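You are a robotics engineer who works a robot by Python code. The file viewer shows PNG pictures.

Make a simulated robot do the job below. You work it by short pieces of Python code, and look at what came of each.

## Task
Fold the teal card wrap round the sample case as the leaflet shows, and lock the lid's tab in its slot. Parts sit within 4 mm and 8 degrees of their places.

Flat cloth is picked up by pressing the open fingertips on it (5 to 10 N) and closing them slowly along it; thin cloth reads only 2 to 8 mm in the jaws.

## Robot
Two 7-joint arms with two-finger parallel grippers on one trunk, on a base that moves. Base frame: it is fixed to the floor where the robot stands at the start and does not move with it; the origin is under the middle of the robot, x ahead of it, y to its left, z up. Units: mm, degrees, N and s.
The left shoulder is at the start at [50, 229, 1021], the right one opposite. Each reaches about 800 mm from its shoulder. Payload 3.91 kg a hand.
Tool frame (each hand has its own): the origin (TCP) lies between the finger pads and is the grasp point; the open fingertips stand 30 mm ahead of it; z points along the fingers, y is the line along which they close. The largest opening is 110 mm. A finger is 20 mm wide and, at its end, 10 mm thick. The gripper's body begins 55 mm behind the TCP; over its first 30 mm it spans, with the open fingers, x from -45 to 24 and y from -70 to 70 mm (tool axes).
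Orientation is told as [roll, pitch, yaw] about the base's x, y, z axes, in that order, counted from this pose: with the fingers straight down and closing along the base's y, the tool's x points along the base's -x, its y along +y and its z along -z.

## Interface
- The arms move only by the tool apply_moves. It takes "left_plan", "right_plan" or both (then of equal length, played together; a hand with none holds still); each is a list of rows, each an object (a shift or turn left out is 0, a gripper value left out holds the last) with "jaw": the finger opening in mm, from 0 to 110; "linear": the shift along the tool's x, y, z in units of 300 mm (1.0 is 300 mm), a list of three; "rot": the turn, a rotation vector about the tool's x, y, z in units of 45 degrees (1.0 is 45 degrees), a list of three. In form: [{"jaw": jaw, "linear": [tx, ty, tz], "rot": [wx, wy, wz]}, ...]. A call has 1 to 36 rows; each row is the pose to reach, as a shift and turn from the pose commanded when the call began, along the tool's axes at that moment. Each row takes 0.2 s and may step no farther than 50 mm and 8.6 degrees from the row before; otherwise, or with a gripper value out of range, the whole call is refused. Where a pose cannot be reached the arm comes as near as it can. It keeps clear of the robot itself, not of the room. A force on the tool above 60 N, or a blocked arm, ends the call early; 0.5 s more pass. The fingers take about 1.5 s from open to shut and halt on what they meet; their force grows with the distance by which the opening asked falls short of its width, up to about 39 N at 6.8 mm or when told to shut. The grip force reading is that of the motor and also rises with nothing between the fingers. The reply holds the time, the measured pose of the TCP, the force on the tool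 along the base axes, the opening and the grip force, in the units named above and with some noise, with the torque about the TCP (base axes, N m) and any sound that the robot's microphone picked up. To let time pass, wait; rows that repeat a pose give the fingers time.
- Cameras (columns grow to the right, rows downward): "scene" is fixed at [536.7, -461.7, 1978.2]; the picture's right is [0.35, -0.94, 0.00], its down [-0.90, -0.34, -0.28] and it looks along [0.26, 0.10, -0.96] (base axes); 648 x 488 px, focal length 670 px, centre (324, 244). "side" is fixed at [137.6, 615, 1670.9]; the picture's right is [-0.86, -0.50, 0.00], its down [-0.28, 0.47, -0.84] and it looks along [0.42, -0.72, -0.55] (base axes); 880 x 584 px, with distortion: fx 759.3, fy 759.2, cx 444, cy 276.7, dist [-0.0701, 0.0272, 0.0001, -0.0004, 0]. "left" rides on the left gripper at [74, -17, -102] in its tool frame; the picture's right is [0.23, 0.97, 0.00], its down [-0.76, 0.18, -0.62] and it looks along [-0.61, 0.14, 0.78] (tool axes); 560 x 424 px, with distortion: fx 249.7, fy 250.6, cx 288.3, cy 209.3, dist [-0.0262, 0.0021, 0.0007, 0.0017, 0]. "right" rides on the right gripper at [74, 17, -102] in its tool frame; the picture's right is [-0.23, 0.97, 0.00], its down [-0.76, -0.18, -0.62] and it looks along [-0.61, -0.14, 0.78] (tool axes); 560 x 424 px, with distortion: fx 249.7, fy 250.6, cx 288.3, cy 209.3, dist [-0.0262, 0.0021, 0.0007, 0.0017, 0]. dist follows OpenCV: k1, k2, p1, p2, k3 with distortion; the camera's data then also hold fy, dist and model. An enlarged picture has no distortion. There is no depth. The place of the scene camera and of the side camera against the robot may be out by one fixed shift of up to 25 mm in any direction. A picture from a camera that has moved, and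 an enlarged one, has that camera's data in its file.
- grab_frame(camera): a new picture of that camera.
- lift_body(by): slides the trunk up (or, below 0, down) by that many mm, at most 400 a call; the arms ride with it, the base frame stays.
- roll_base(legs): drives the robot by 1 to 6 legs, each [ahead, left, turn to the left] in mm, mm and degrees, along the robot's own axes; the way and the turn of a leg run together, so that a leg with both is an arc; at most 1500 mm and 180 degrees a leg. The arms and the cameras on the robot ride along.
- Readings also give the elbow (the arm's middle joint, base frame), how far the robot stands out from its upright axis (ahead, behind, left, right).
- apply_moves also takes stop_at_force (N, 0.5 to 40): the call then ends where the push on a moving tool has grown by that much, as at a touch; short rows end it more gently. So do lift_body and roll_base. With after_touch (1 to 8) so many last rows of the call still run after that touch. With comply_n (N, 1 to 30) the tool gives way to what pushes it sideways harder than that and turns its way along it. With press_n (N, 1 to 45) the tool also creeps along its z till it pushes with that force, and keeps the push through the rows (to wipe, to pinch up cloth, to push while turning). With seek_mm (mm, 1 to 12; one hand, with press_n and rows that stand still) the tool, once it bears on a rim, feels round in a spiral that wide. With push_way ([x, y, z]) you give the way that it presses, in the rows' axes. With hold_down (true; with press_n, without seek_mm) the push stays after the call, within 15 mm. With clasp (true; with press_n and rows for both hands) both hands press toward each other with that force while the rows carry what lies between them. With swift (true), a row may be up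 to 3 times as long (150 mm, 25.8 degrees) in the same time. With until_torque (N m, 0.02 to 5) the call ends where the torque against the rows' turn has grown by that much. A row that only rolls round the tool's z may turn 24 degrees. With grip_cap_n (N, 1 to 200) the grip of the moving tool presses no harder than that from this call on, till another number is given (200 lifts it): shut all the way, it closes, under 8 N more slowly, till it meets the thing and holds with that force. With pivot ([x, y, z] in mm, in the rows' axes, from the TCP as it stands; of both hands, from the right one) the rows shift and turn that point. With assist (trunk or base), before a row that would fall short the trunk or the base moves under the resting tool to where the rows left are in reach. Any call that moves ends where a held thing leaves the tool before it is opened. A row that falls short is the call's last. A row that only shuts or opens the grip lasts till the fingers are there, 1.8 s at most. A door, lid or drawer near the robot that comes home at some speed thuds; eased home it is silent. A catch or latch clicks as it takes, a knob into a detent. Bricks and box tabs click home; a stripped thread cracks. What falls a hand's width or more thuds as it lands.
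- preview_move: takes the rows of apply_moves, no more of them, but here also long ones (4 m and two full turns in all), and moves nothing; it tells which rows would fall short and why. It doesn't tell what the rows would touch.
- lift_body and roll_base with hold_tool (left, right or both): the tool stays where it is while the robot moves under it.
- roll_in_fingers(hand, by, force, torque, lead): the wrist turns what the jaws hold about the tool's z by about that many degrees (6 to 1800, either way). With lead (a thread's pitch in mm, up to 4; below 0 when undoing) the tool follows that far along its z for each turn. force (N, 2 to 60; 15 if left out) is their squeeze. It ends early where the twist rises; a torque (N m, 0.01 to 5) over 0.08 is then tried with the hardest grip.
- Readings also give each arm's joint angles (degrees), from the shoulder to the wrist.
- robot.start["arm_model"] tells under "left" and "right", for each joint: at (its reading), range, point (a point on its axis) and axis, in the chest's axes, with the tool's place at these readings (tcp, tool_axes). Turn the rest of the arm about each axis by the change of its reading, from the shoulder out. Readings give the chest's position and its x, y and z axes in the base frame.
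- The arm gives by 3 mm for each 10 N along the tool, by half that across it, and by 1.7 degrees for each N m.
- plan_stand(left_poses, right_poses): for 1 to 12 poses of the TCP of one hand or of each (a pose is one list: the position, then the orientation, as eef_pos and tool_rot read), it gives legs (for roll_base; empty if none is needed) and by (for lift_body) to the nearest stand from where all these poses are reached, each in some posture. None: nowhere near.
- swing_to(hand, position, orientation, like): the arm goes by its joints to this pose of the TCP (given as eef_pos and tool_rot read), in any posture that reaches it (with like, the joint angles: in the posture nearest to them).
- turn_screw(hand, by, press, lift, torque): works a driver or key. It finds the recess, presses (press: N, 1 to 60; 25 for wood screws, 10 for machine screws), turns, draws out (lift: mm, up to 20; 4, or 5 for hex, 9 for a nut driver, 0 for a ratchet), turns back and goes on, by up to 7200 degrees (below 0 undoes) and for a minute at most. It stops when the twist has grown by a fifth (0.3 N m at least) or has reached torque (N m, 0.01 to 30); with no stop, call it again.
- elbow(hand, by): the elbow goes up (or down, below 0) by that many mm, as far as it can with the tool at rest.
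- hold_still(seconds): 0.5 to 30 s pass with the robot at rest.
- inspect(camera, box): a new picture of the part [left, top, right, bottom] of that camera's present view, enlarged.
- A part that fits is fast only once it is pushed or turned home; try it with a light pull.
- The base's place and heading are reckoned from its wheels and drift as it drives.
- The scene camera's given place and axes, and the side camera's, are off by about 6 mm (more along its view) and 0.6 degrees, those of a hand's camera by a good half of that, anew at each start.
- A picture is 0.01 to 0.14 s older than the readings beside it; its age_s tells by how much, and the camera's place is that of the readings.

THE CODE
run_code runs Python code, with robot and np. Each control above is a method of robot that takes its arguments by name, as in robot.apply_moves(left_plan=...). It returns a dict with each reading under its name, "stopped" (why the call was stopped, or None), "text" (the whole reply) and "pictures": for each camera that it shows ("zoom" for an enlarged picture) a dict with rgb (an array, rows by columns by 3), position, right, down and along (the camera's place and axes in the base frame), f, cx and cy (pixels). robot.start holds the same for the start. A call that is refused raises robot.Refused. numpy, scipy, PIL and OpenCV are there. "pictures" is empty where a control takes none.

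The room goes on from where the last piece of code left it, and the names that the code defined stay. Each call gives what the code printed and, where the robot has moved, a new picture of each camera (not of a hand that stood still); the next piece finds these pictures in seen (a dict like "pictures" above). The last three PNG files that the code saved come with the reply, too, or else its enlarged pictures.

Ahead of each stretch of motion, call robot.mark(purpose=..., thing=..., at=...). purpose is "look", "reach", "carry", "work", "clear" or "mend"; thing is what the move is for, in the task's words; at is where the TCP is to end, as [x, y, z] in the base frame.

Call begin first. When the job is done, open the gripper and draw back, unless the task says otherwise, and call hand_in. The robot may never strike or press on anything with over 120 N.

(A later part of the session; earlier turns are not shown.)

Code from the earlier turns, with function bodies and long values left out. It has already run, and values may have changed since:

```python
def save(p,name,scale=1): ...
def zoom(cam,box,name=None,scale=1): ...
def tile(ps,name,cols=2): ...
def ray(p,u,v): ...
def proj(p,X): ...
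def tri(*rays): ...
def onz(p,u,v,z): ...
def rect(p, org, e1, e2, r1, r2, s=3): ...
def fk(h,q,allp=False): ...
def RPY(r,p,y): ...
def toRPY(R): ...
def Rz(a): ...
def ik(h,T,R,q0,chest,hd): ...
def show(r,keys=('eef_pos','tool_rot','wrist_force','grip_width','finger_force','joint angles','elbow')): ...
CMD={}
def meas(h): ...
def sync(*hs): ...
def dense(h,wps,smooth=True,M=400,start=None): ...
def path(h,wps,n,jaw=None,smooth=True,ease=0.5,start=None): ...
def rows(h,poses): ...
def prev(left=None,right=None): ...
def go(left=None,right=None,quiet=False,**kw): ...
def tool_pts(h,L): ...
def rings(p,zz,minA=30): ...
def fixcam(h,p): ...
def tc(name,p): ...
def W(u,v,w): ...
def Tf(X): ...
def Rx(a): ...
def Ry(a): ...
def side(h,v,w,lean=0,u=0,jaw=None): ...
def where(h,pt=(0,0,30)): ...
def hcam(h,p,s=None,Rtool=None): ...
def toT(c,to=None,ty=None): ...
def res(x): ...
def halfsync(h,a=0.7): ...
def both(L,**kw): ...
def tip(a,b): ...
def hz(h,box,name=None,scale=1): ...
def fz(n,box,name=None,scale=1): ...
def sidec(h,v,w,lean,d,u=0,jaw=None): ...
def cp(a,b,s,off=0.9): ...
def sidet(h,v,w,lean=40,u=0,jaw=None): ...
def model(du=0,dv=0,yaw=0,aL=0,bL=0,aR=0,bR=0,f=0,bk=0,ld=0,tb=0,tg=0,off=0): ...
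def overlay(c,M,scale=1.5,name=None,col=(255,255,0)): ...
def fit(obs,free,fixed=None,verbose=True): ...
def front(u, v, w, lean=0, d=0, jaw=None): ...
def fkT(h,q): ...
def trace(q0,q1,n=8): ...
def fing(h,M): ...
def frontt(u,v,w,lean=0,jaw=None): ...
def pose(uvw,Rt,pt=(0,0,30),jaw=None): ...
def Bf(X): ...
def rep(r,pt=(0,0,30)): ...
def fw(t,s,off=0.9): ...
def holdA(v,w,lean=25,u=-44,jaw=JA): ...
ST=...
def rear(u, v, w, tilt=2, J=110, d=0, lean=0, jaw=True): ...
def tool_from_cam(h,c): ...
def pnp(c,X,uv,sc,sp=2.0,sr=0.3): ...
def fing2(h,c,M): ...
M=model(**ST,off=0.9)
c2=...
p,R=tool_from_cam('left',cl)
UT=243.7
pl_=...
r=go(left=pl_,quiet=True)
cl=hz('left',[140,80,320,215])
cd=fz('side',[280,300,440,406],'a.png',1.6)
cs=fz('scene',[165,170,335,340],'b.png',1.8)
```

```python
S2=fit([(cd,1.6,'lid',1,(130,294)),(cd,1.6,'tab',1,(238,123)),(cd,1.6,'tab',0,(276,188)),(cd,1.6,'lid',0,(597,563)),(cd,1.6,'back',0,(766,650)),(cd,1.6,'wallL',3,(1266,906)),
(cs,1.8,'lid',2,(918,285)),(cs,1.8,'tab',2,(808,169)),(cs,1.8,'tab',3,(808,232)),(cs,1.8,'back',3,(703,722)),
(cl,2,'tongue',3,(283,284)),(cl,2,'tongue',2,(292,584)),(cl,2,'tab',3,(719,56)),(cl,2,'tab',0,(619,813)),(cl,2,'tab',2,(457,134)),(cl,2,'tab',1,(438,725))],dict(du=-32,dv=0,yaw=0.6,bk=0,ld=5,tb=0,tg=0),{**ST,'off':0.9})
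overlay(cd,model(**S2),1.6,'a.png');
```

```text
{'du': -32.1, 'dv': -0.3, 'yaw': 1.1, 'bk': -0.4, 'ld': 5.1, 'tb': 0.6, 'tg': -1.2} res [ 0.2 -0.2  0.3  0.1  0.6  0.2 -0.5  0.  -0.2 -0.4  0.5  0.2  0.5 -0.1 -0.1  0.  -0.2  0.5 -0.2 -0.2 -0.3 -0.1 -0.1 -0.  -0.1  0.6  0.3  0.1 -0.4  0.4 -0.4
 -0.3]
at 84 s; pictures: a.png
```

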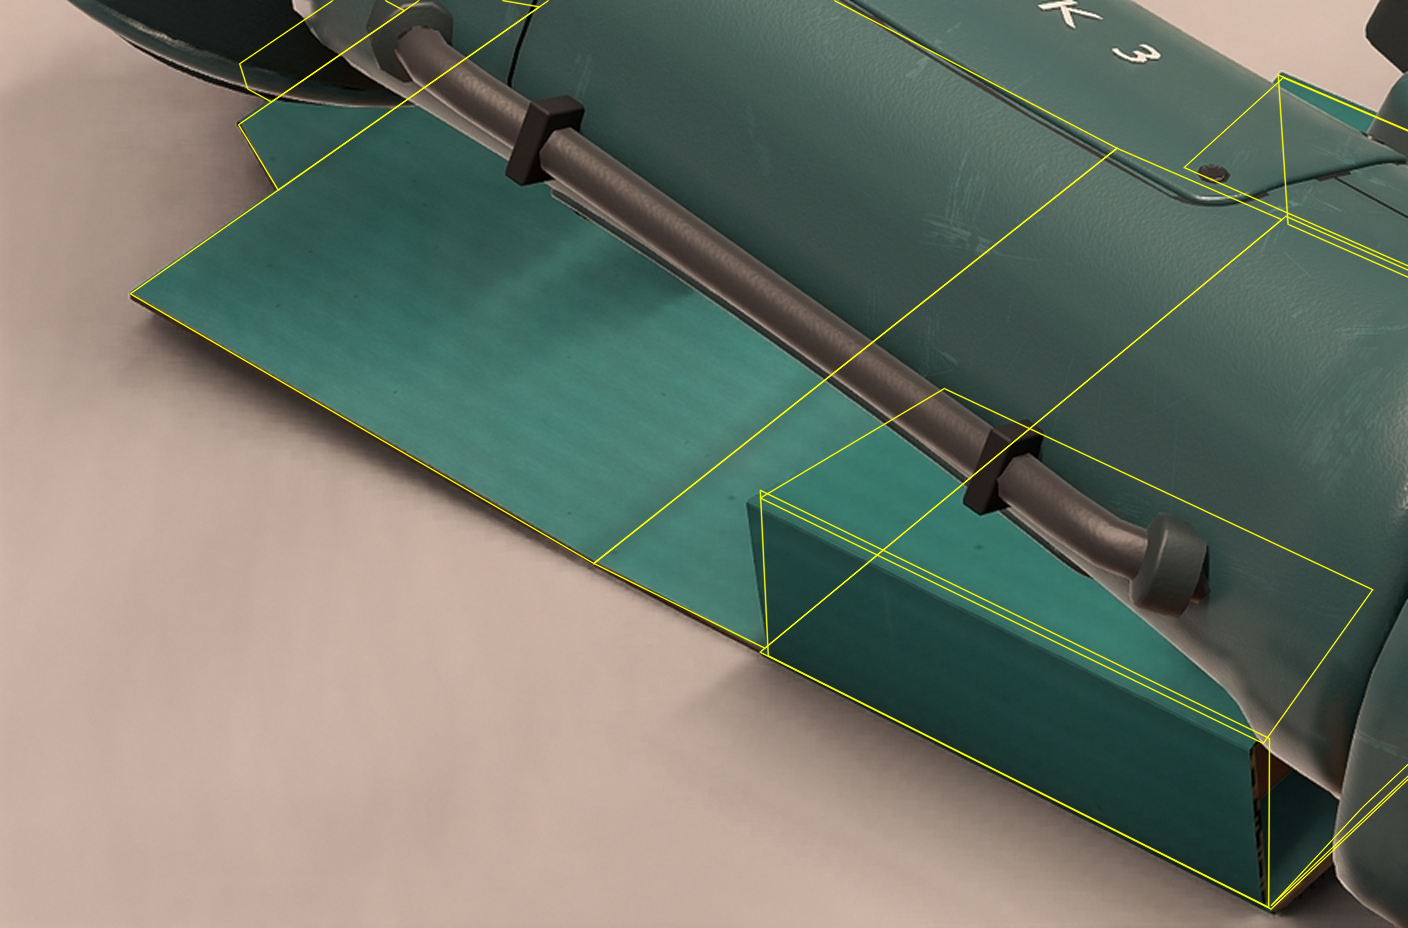

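```python
for k in ('du','dv','yaw'): ST[k]=S2[k]
ST['du']+=0.3
pl_=[rear(u,0,w,t) for u,w,t in ((250,9.5,1),(252,10,-1.5),(251.6,10.3,-3.6),(251.2,11,-4.4),(250.6,12.8,-2),(249.6,14.6,2.5),(248.8,16,7),(248,17.2,11))]
rr=prev(left=pl_)
if 'every row' in rr['text']:
    r=go(left=pl_,quiet=True); rep(r,(0,-55,30))
    cl=hz('left',[140,60,340,210],'a.png',2); cd=fz('side',[280,280,390,353],'b.png',1.3)
    p,R=tool_from_cam('left',cl); print(Bf(p+R@[0,-55,30]))
```

```text
preview: every row is in reach
  err left [1.7 0.  0.5] [-0.2 -0.1 -0.1]
left pt [249.8  -0.   17.8] F [-0.1, -0.5, 0.3] mean None M [0.01, 0.03, 0.0] jaw 109.9
right pt [-35.7 -54.   44. ] F [-5.8, 0.1, 14.6] mean None M [-0.08, 0.13, 0.01] jaw 108.1
t 86.5 None []
[248.7  -0.4  16.8]
at 86 s; pictures: scene, left, side, a.png, b.png
```

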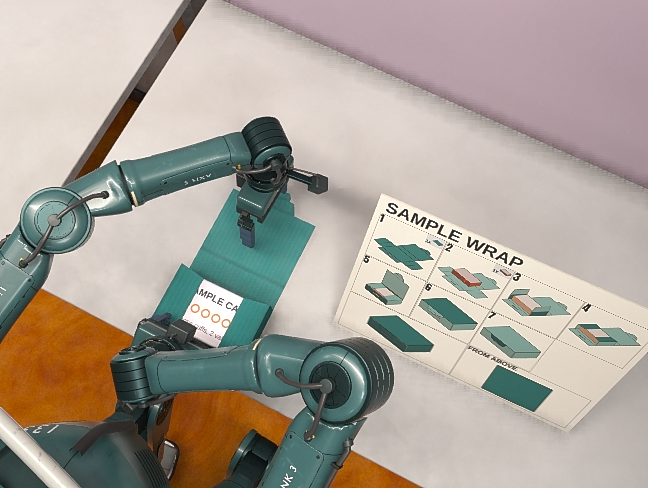

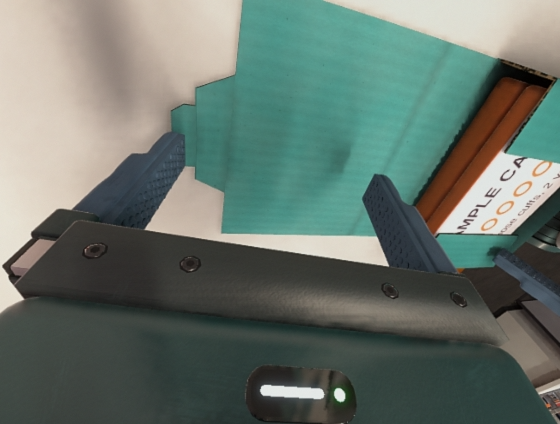

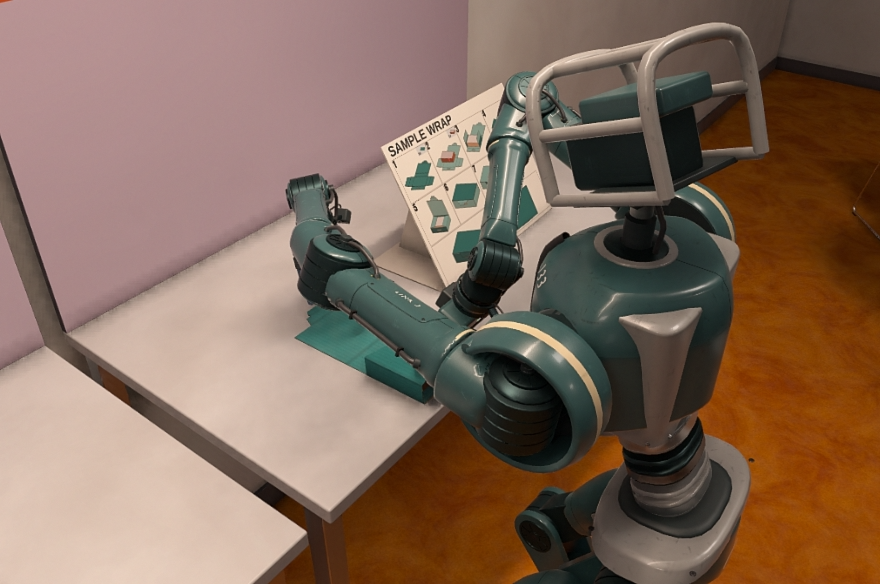

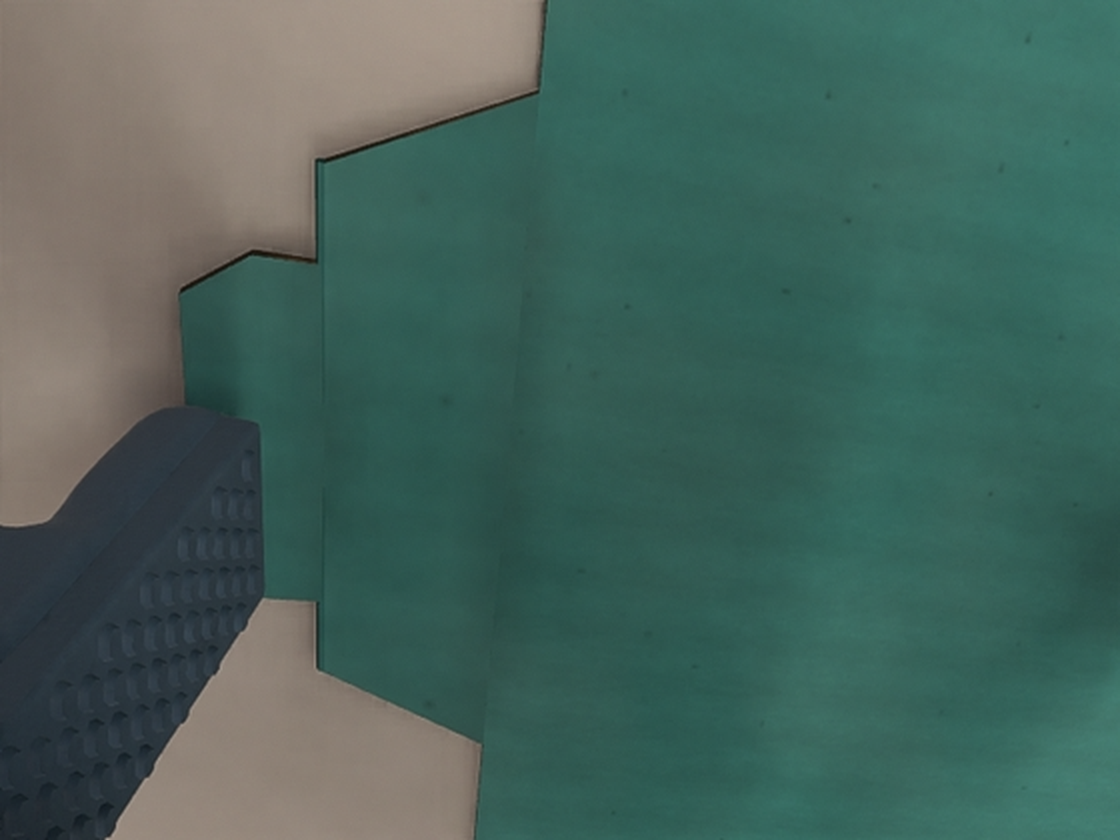

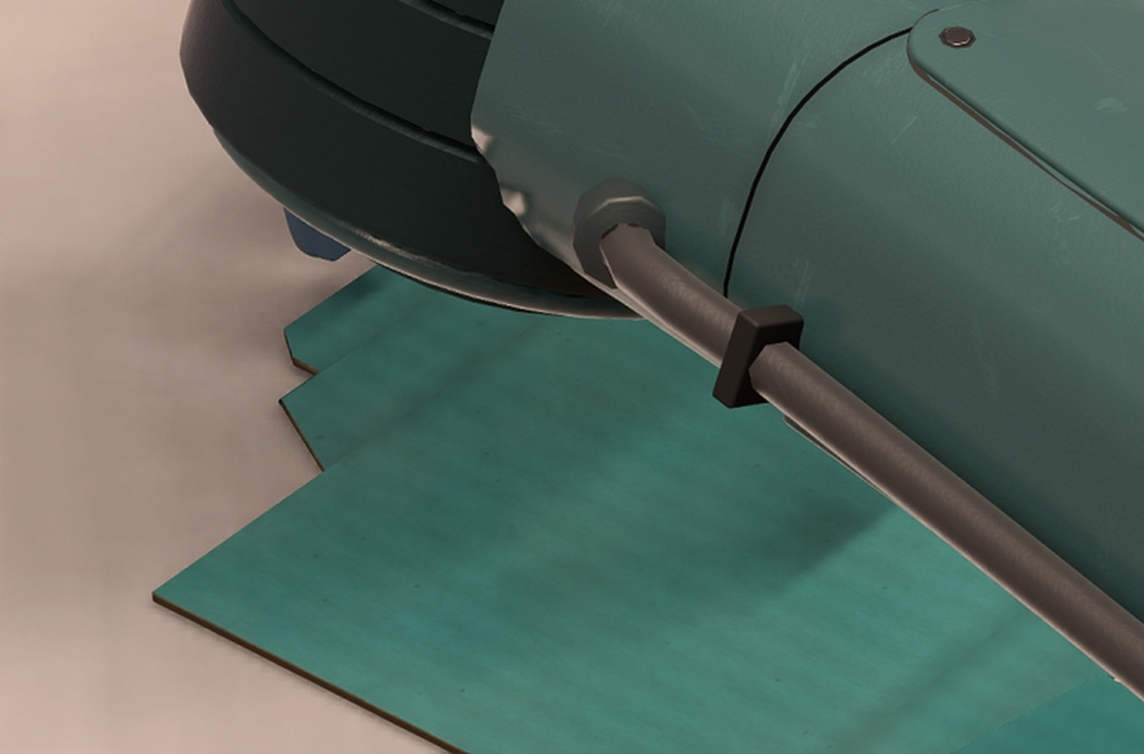

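```python
cd2=fz('side',[300,300,345,330],'a.png',1.6); cs2=fz('scene',[265,185,325,230],'b.png',1.8)
obs=[(cd,1.3,'lid',1,(152,594)),(cd,1.3,'tab',1,(281,400)),(cd,1.3,'tab',0,(325,470)),(cd,1.3,'tongue',2,(284,329)),(cd,1.3,'tongue',1,(293,359)),
(cl,2,'tongue',3,(180,293)),(cl,2,'tongue',4,(252,254)),(cl,2,'tab',3,(539,93)),(cl,2,'tab',0,(482,744)),(cl,2,'tab',2,(324,161)),(cl,2,'tab',1,(324,672))]
S2=fit(obs,dict(du=-32,dv=0,yaw=1.1,ld=0,tb=0,tg=0),{**ST,'off':0.9})
S3=fit(obs[:5],dict(du=-32,dv=0,tb=0,tg=0),{**ST,'off':0.9})
overlay(cd2,model(**{**S3,'tb':0,'tg':0}),1.6,'a.png');overlay(cs2,model(**S3),1.8,'b.png');
```

```text
{'du': -30.3, 'dv': -1.1, 'yaw': 0.9, 'ld': -0.4, 'tb': 1.4, 'tg': 1.6} res [ 0.  -0.2 -0.1 -0.1  0.3  0.  -0.3  0.  -0.2 -0.2 -0.  -0.   0.  -0.1  0.2  0.5  0.3 -0.3 -0.2  0.3 -0.1 -0.5]
{'du': -31.1, 'dv': -1.0, 'tb': 0.4, 'tg': 3.2} res [ 0.2 -0.1 -0.   0.1  0.3  0.1 -0.3  0.  -0.2 -0.1]
at 86 s; pictures: a.png, b.png
```

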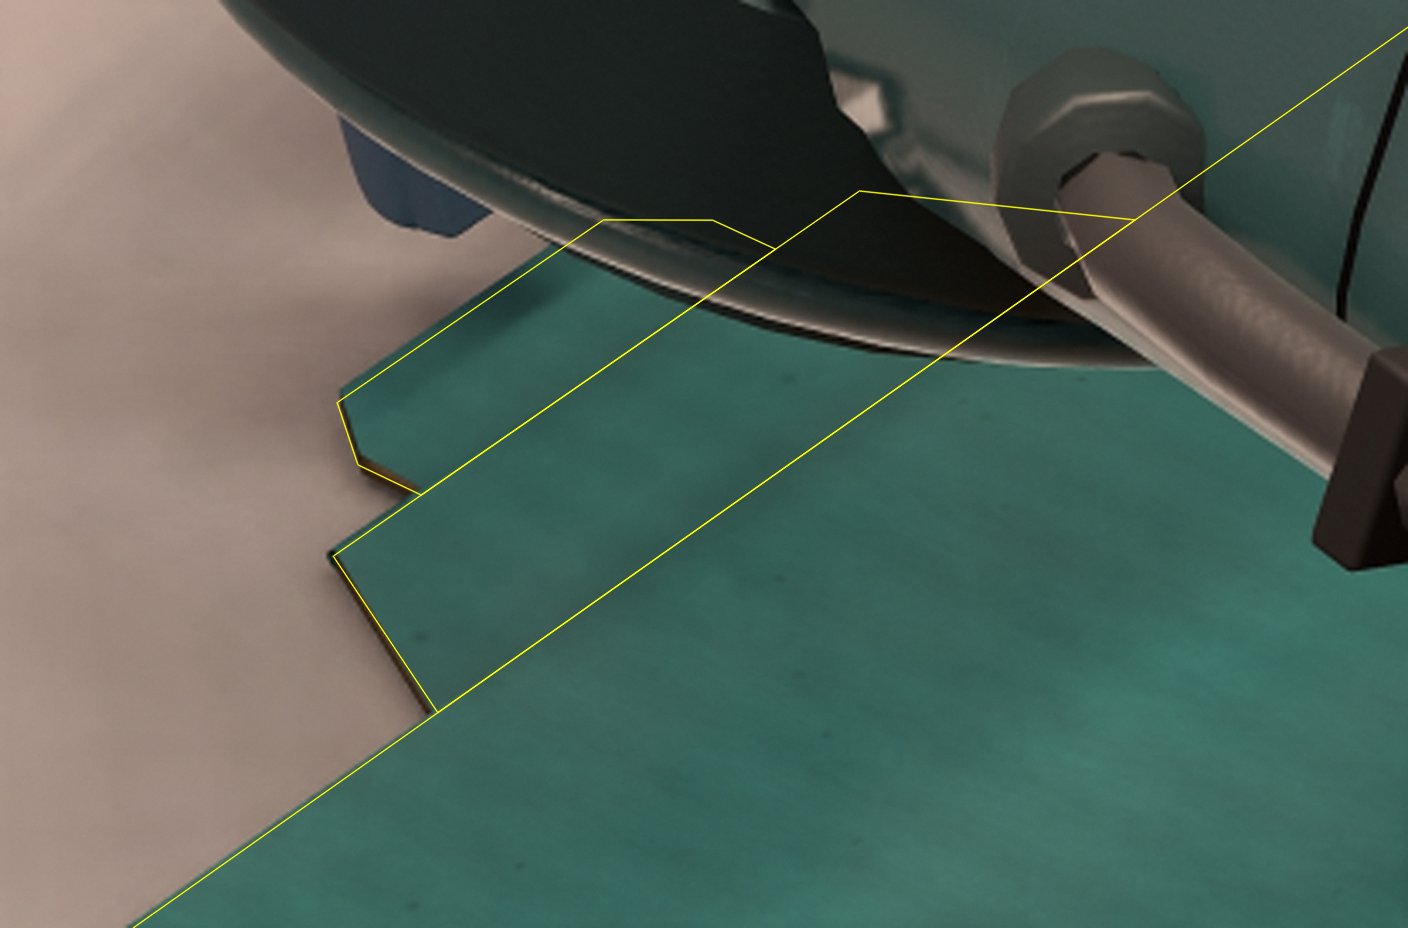

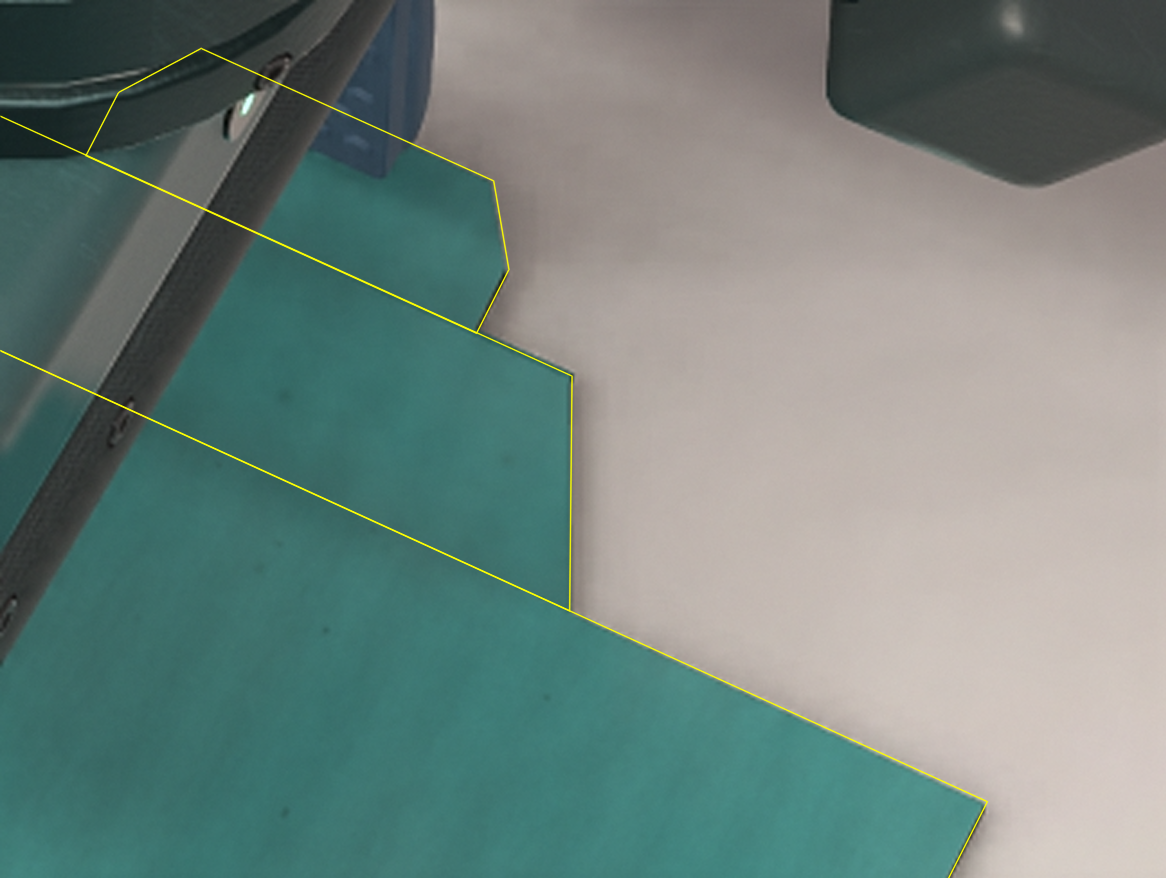

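```python
ST.update(du=-31.0,dv=-1.0,yaw=1.05,tb=0.7,tg=2.8); M=model(**ST,off=0.9)
c2=pnp(cl,[M[k][i] for _,_,k,i,_ in obs[5:]],[o_[4] for o_ in obs[5:]],2)
p,R=tool_from_cam('left',c2); e=Bf(p+R@[0,-55,30]); print(e, Bf(Tf(CMD['left'][0]+CMD['left'][1]@[0,-55,30])))
CMD['left']=(CMD['left'][0]+0.7*(rear(*e,11)[0]-CMD['left'][0]),CMD['left'][1])
J=46
def tiltfor(w): 
    return np.degrees((1.5-w)/(J if w<1.5 else J+10))
pa=[rear(u,0,w,t,j) for u,w,t,j in ((254,17,9,98),(260,15,6.5,82),(264,12,4.5,66),(264,9,3,52),(262.5,6,2.8,46),(261,3,2.8,46),(259.8,0.6,2.8,46),(258.8,-0.9,2.8,46),(257,-1.2,2.8,46),(255.2,-1.2,2.8,46))]
pb=[]
for t in (7,16,26,36,46):
    w=-1.1+11.3*np.sin(np.radians(t)); pb.append(rear(UT+11.3*np.cos(np.radians(t)),0,w,tiltfor(w+0.6),J))
rr=prev(left=pa+pb)
if 'every row' in rr['text']:
    robot.mark(purpose='mend',thing="tongue of the lid's tab",at=[float(x) for x in pa[-1][0]])
    r=go(left=pa,quiet=True); rep(r,(0,-J/2,30))
    if r['left_wrist_force'][0]>2.5:
        robot.mark(purpose='work',thing="tongue of the lid's tab",at=[float(x) for x in rear(236,0,6,2,J)[0]])
        r=go(left=pb,quiet=True); rep(r,(0,-J/2,30))
    cl=hz('left',[180,70,380,220],'a.png',2); cd=fz('side',[285,285,360,335],'b.png',1.3)
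    p,R=tool_from_cam('left',cl); print(Bf(p+R@[0,-J/2,30]))
```

```text
pnp [-0.42, 1.1, -0.16, -0.08, 0.05, 0.08] max res mm 0.42
[247.3   1.4  16.5] [247.2   0.9  17.2]
preview: every row is in reach
  err left [ 3.9 -1.   3.1] [-0.2 -0.2  0.1]
left pt [259.3  -0.7   1.9] F [2.4, 1.1, 0.7] mean None M [0.03, -0.06, -0.01] jaw 45.9
right pt [-35.7 -21.3  43.9] F [-5.0, 0.3, 13.3] mean None M [-0.08, 0.12, -0.02] jaw 108.1
t 88.8 None []
[257.2  -1.1   0.9]
at 89 s; pictures: scene, left, side, a.png, b.png
```

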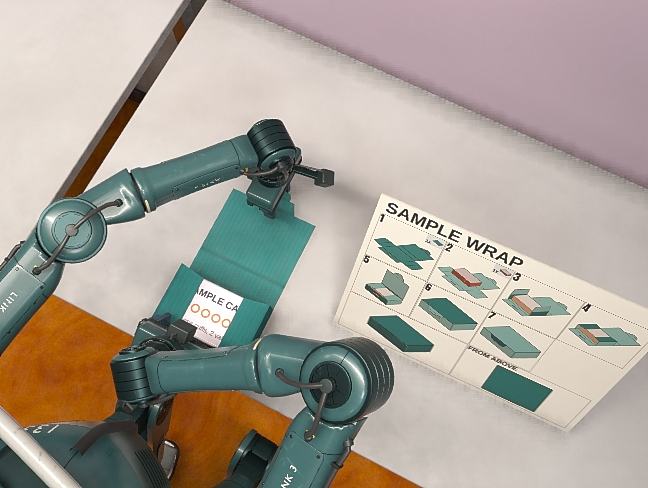

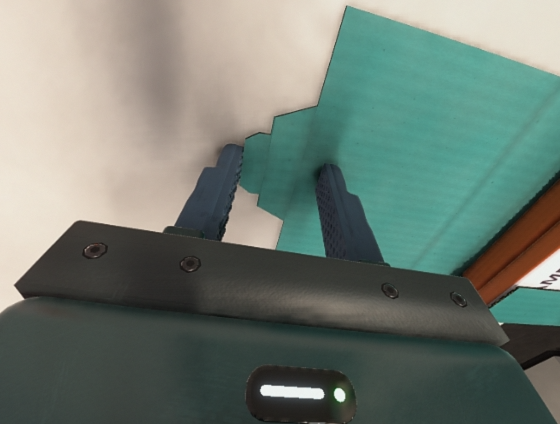

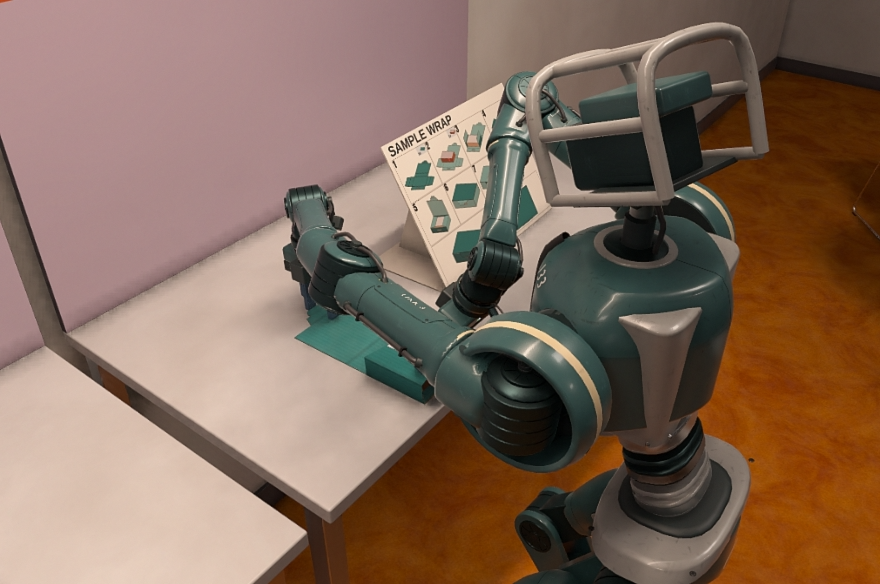

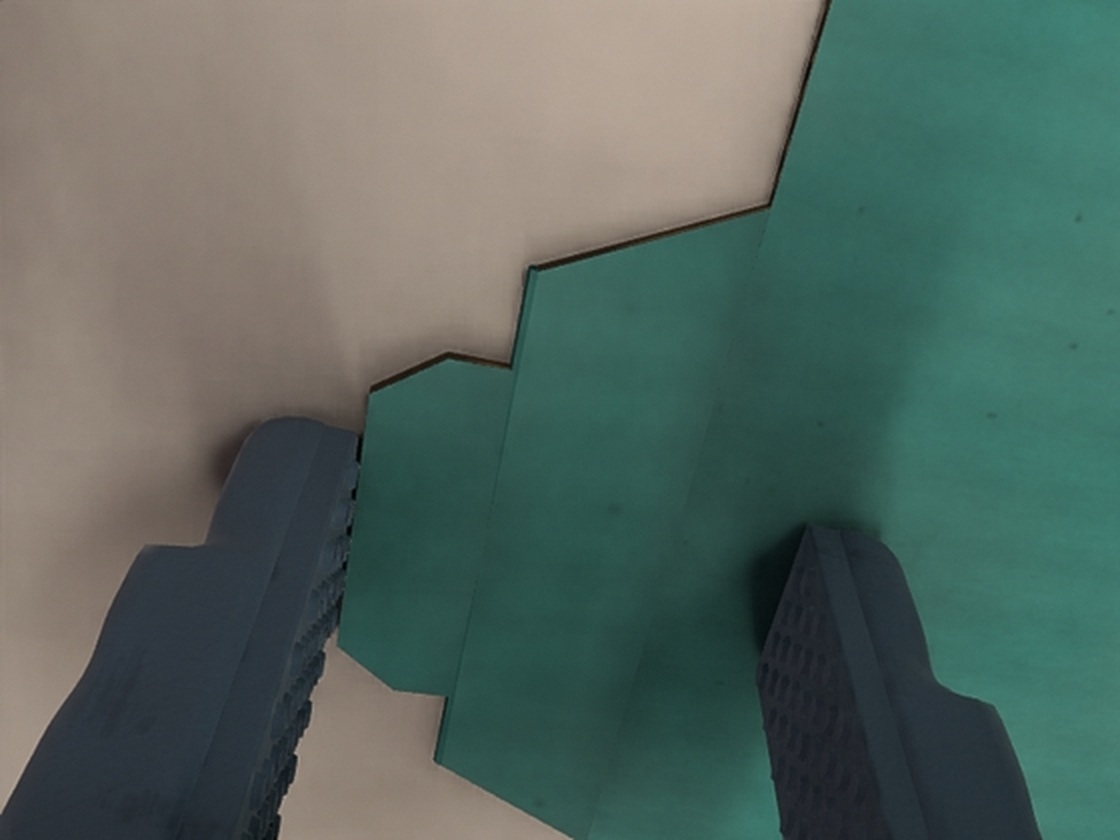

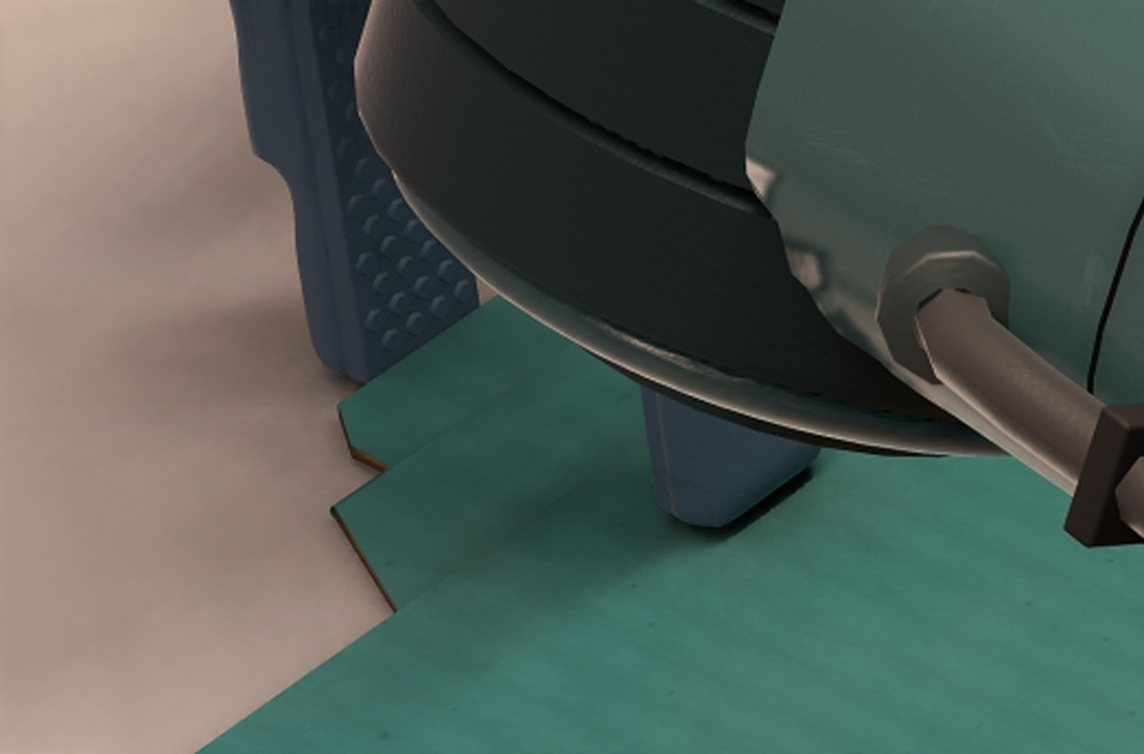

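```python
M=model(**ST,off=0.9)
c2=pnp(cl,[M['tongue'][3],M['tongue'][2],M['tab'][3],M['tongue'][4],M['tongue'][1],M['tab'][2],M['tab'][1]],[(370,393),(338,647),(771,208),(449,359),(395,690),(537,270),(443,765)],2)
p,R=tool_from_cam('left',c2); print(Bf(p+R@[0,-J/2,30]),Bf(p+R@[0,J/2,30]))
overlay(cd,fing2('left',c2,M),1.3,'a.png');
```

```text
pnp [-0.23, 1.6, -0.81, -0.05, 0.03, -0.19] max res mm 0.25
[257.2   0.4   0.1] [211.3   0.5   2.3]
at 89 s; pictures: a.png
```

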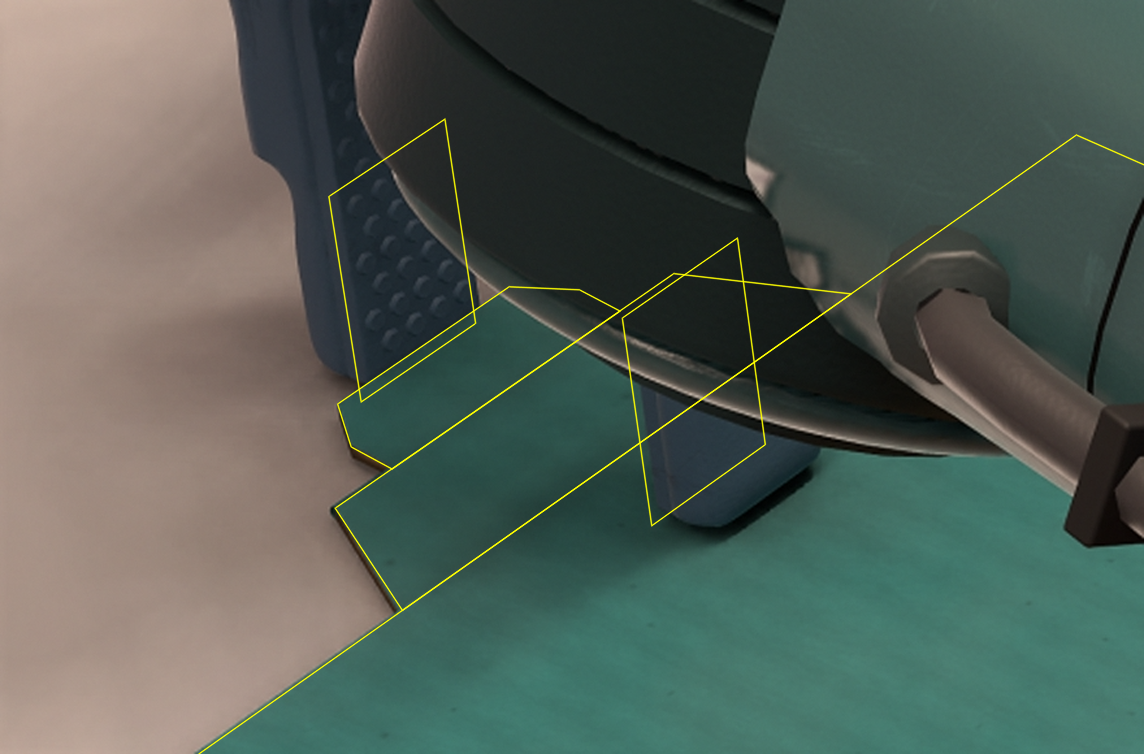

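```python
CMD['left']=rear(255.8,0,1.2,2.8,J)[:2]
r=go(left=[rear(u,0,w,2.8,J) for u,w in ((257.9,0.9),(258.2,-0.9),(256.6,-1.1),(254.8,-1.1))],quiet=True); rep(r,(0,-J/2,30))
cd=fz('side',[285,285,360,335]); cl=hz('left',[180,70,380,220]); p,R=tool_from_cam('left',cl); print(Bf(p+R@[0,-J/2,30]))
overlay(cd,M,1.3,'a.png');
```

```text
err left [ 3.4 -1.5 -0.2] [-0.1 -0.3 -0. ]
left pt [258.5  -1.3  -1.2] F [4.5, 0.4, 1.7] mean None M [0.05, -0.19, -0.01] jaw 46.5
right pt [-35.6 -21.3  43.9] F [-6.0, 0.9, 13.7] mean None M [-0.12, 0.11, -0.03] jaw 108.1
t 90.0 None []
[256.6  -0.2   0.1]
at 90 s; pictures: scene, side, a.png
```

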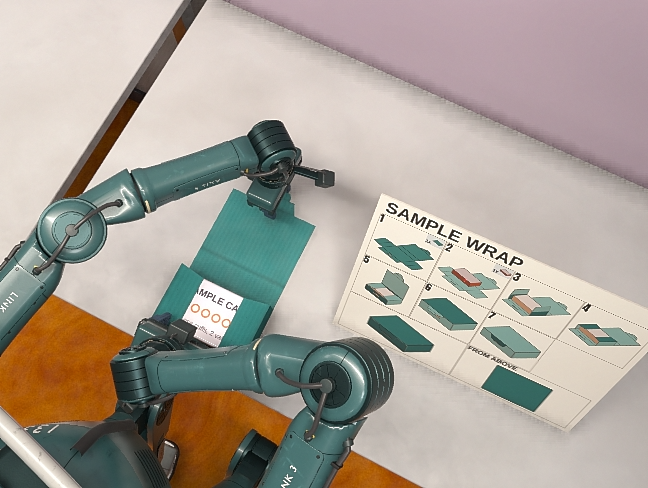

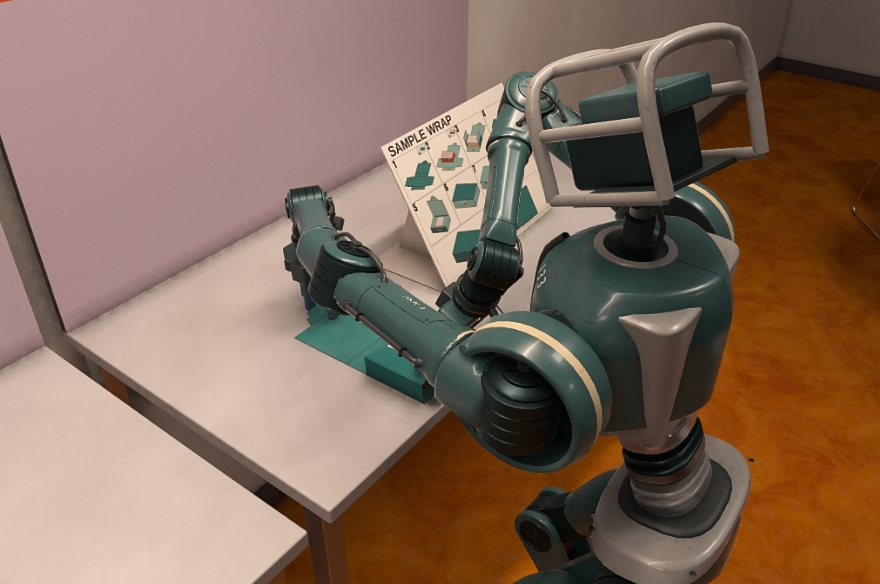

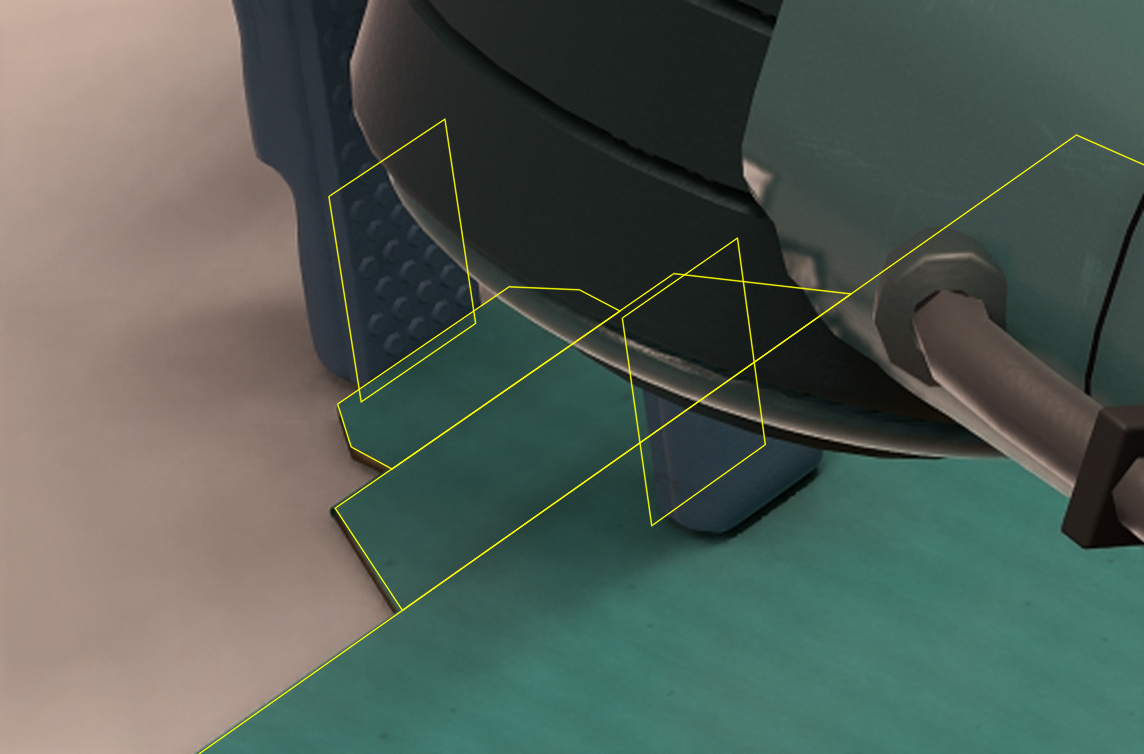

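```python
pb=[]
for t in (8,17,27,37,47):
    w=-1.0+11.0*np.sin(np.radians(t)); pb.append(rear(UT+11.0*np.cos(np.radians(t)),0,w,tiltfor(w+1.0),J))
robot.mark(purpose='work',thing="tongue of the lid's tab",at=[float(x) for x in rear(236,0,6,2,J)[0]])
r=go(left=pb,quiet=True); rep(r,(0,-J/2,30))
cd=fz('side',[285,285,360,335]); cl=hz('left',[180,70,380,220]); p,R=tool_from_cam('left',cl); print(Bf(p+R@[0,-J/2,30]))
M=model(**{**ST,'tg':50},off=0.9); overlay(cd,M,1.3,'a.png'); overlay(cl,M,2,'b.png');
```

```text
err left [ 7.  -1.2  0.6] [-0.4 -0.8 -0. ]
left pt [258.6  -0.8   8. ] F [9.7, -2.2, 3.2] mean None M [-0.02, -0.29, -0.11] jaw 46.5
right pt [-35.6 -21.4  43.9] F [-5.7, 1.1, 13.8] mean None M [-0.12, 0.15, -0.03] jaw 108.1
t 91.3 None []
[254.3  -1.3   9.4]
at 91 s; pictures: scene, left, side, a.png, b.png
```

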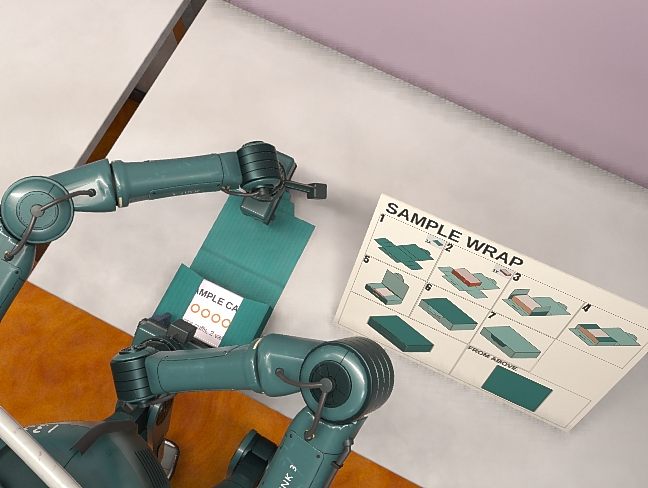

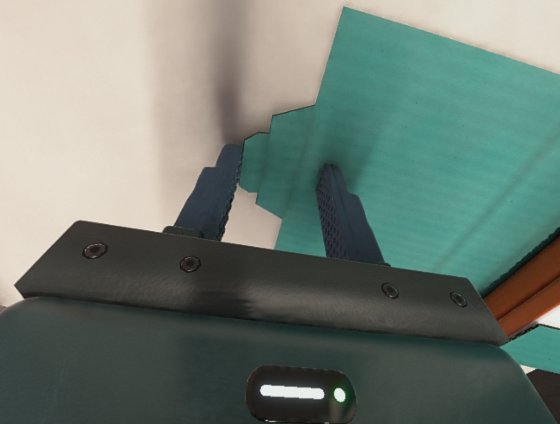

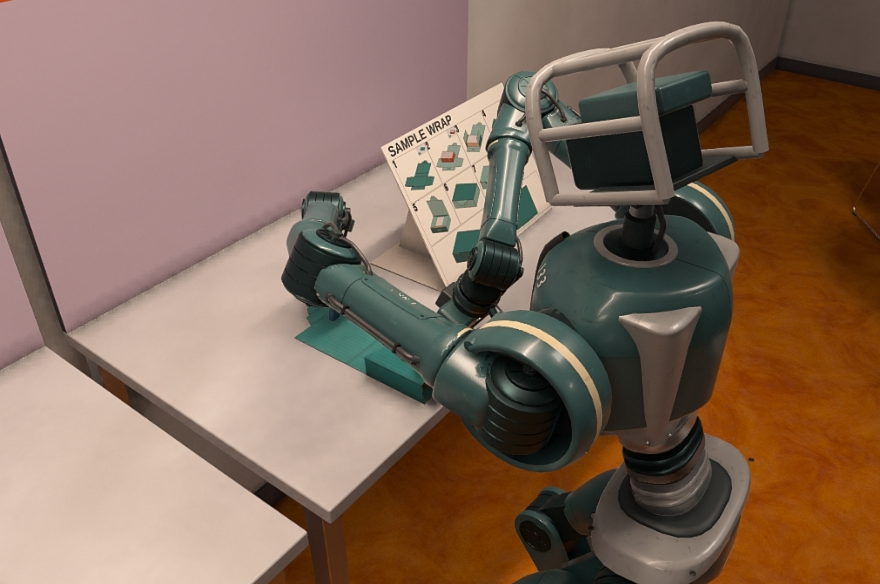

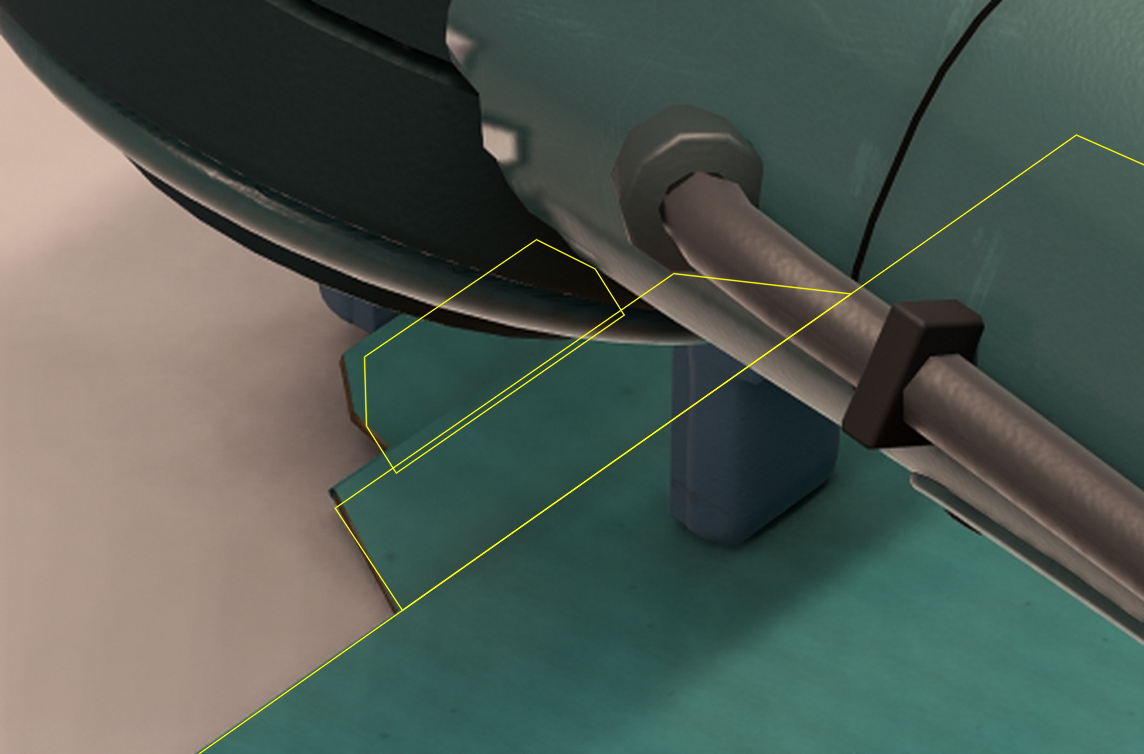

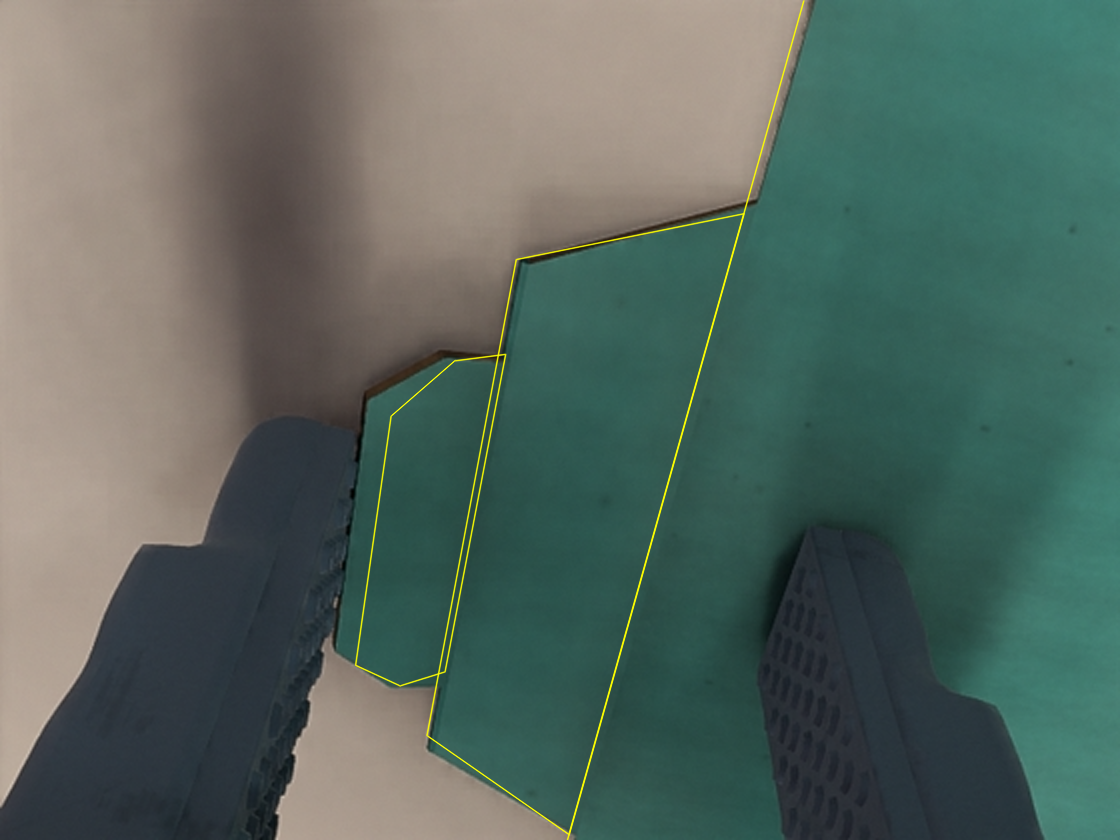

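```python
S3=fit([(cd,1.3,'tab',1,(333,492)),(cd,1.3,'tab',0,(400,610)),(cd,1.3,'tongue',2,(343,358)),(cd,1.3,'tongue',1,(355,414))],dict(du=-31,dv=-1,tb=5,tg=20),{**ST,'off':0.9})
```

```text
{'du': -30.7, 'dv': -1.0, 'tb': 7.6, 'tg': 20.0} res [ 0.1 -0.   0.2 -0.  -0.1 -0.2 -0.2  0.2]
at 91 s; pictures: none, as the robot has not moved
```

```python
pb=[rear(UT+x,0,w,t,J) for x,w,t in ((6.5,7.5,-6),(5.2,8.0,-3.5),(3.6,8.4,-0.5),(1.8,8.6,2),(-0.2,8.6,2.5),(-2.2,8.4,2.5),(-4.2,8.0,2.5))]
r=go(left=pb,quiet=True); rep(r,(0,-J/2,30))
cd=fz('side',[285,285,360,335]); cl=hz('left',[180,70,380,220]); p,R=tool_from_cam('left',cl); print(Bf(p+R@[0,-J/2,30]))
M=model(**{**ST,'tg':108},off=0); overlay(cd,M,1.3,'a.png'); overlay(cl,M,2,'b.png');
```

```text
err left [ 1.8 -1.1 -0.7] [-0.3 -0.5 -0.1]
left pt [241.7  -1.2   7.5] F [2.7, 0.6, 1.0] mean None M [-0.03, -0.12, -0.03] jaw 46.2
right pt [-35.5 -21.4  43.9] F [-5.7, 0.9, 14.6] mean None M [-0.11, 0.11, -0.04] jaw 108.1
t 93.0 None []
[241.7  -0.5   8.5]
at 93 s; pictures: scene, left, side, a.png, b.png
```

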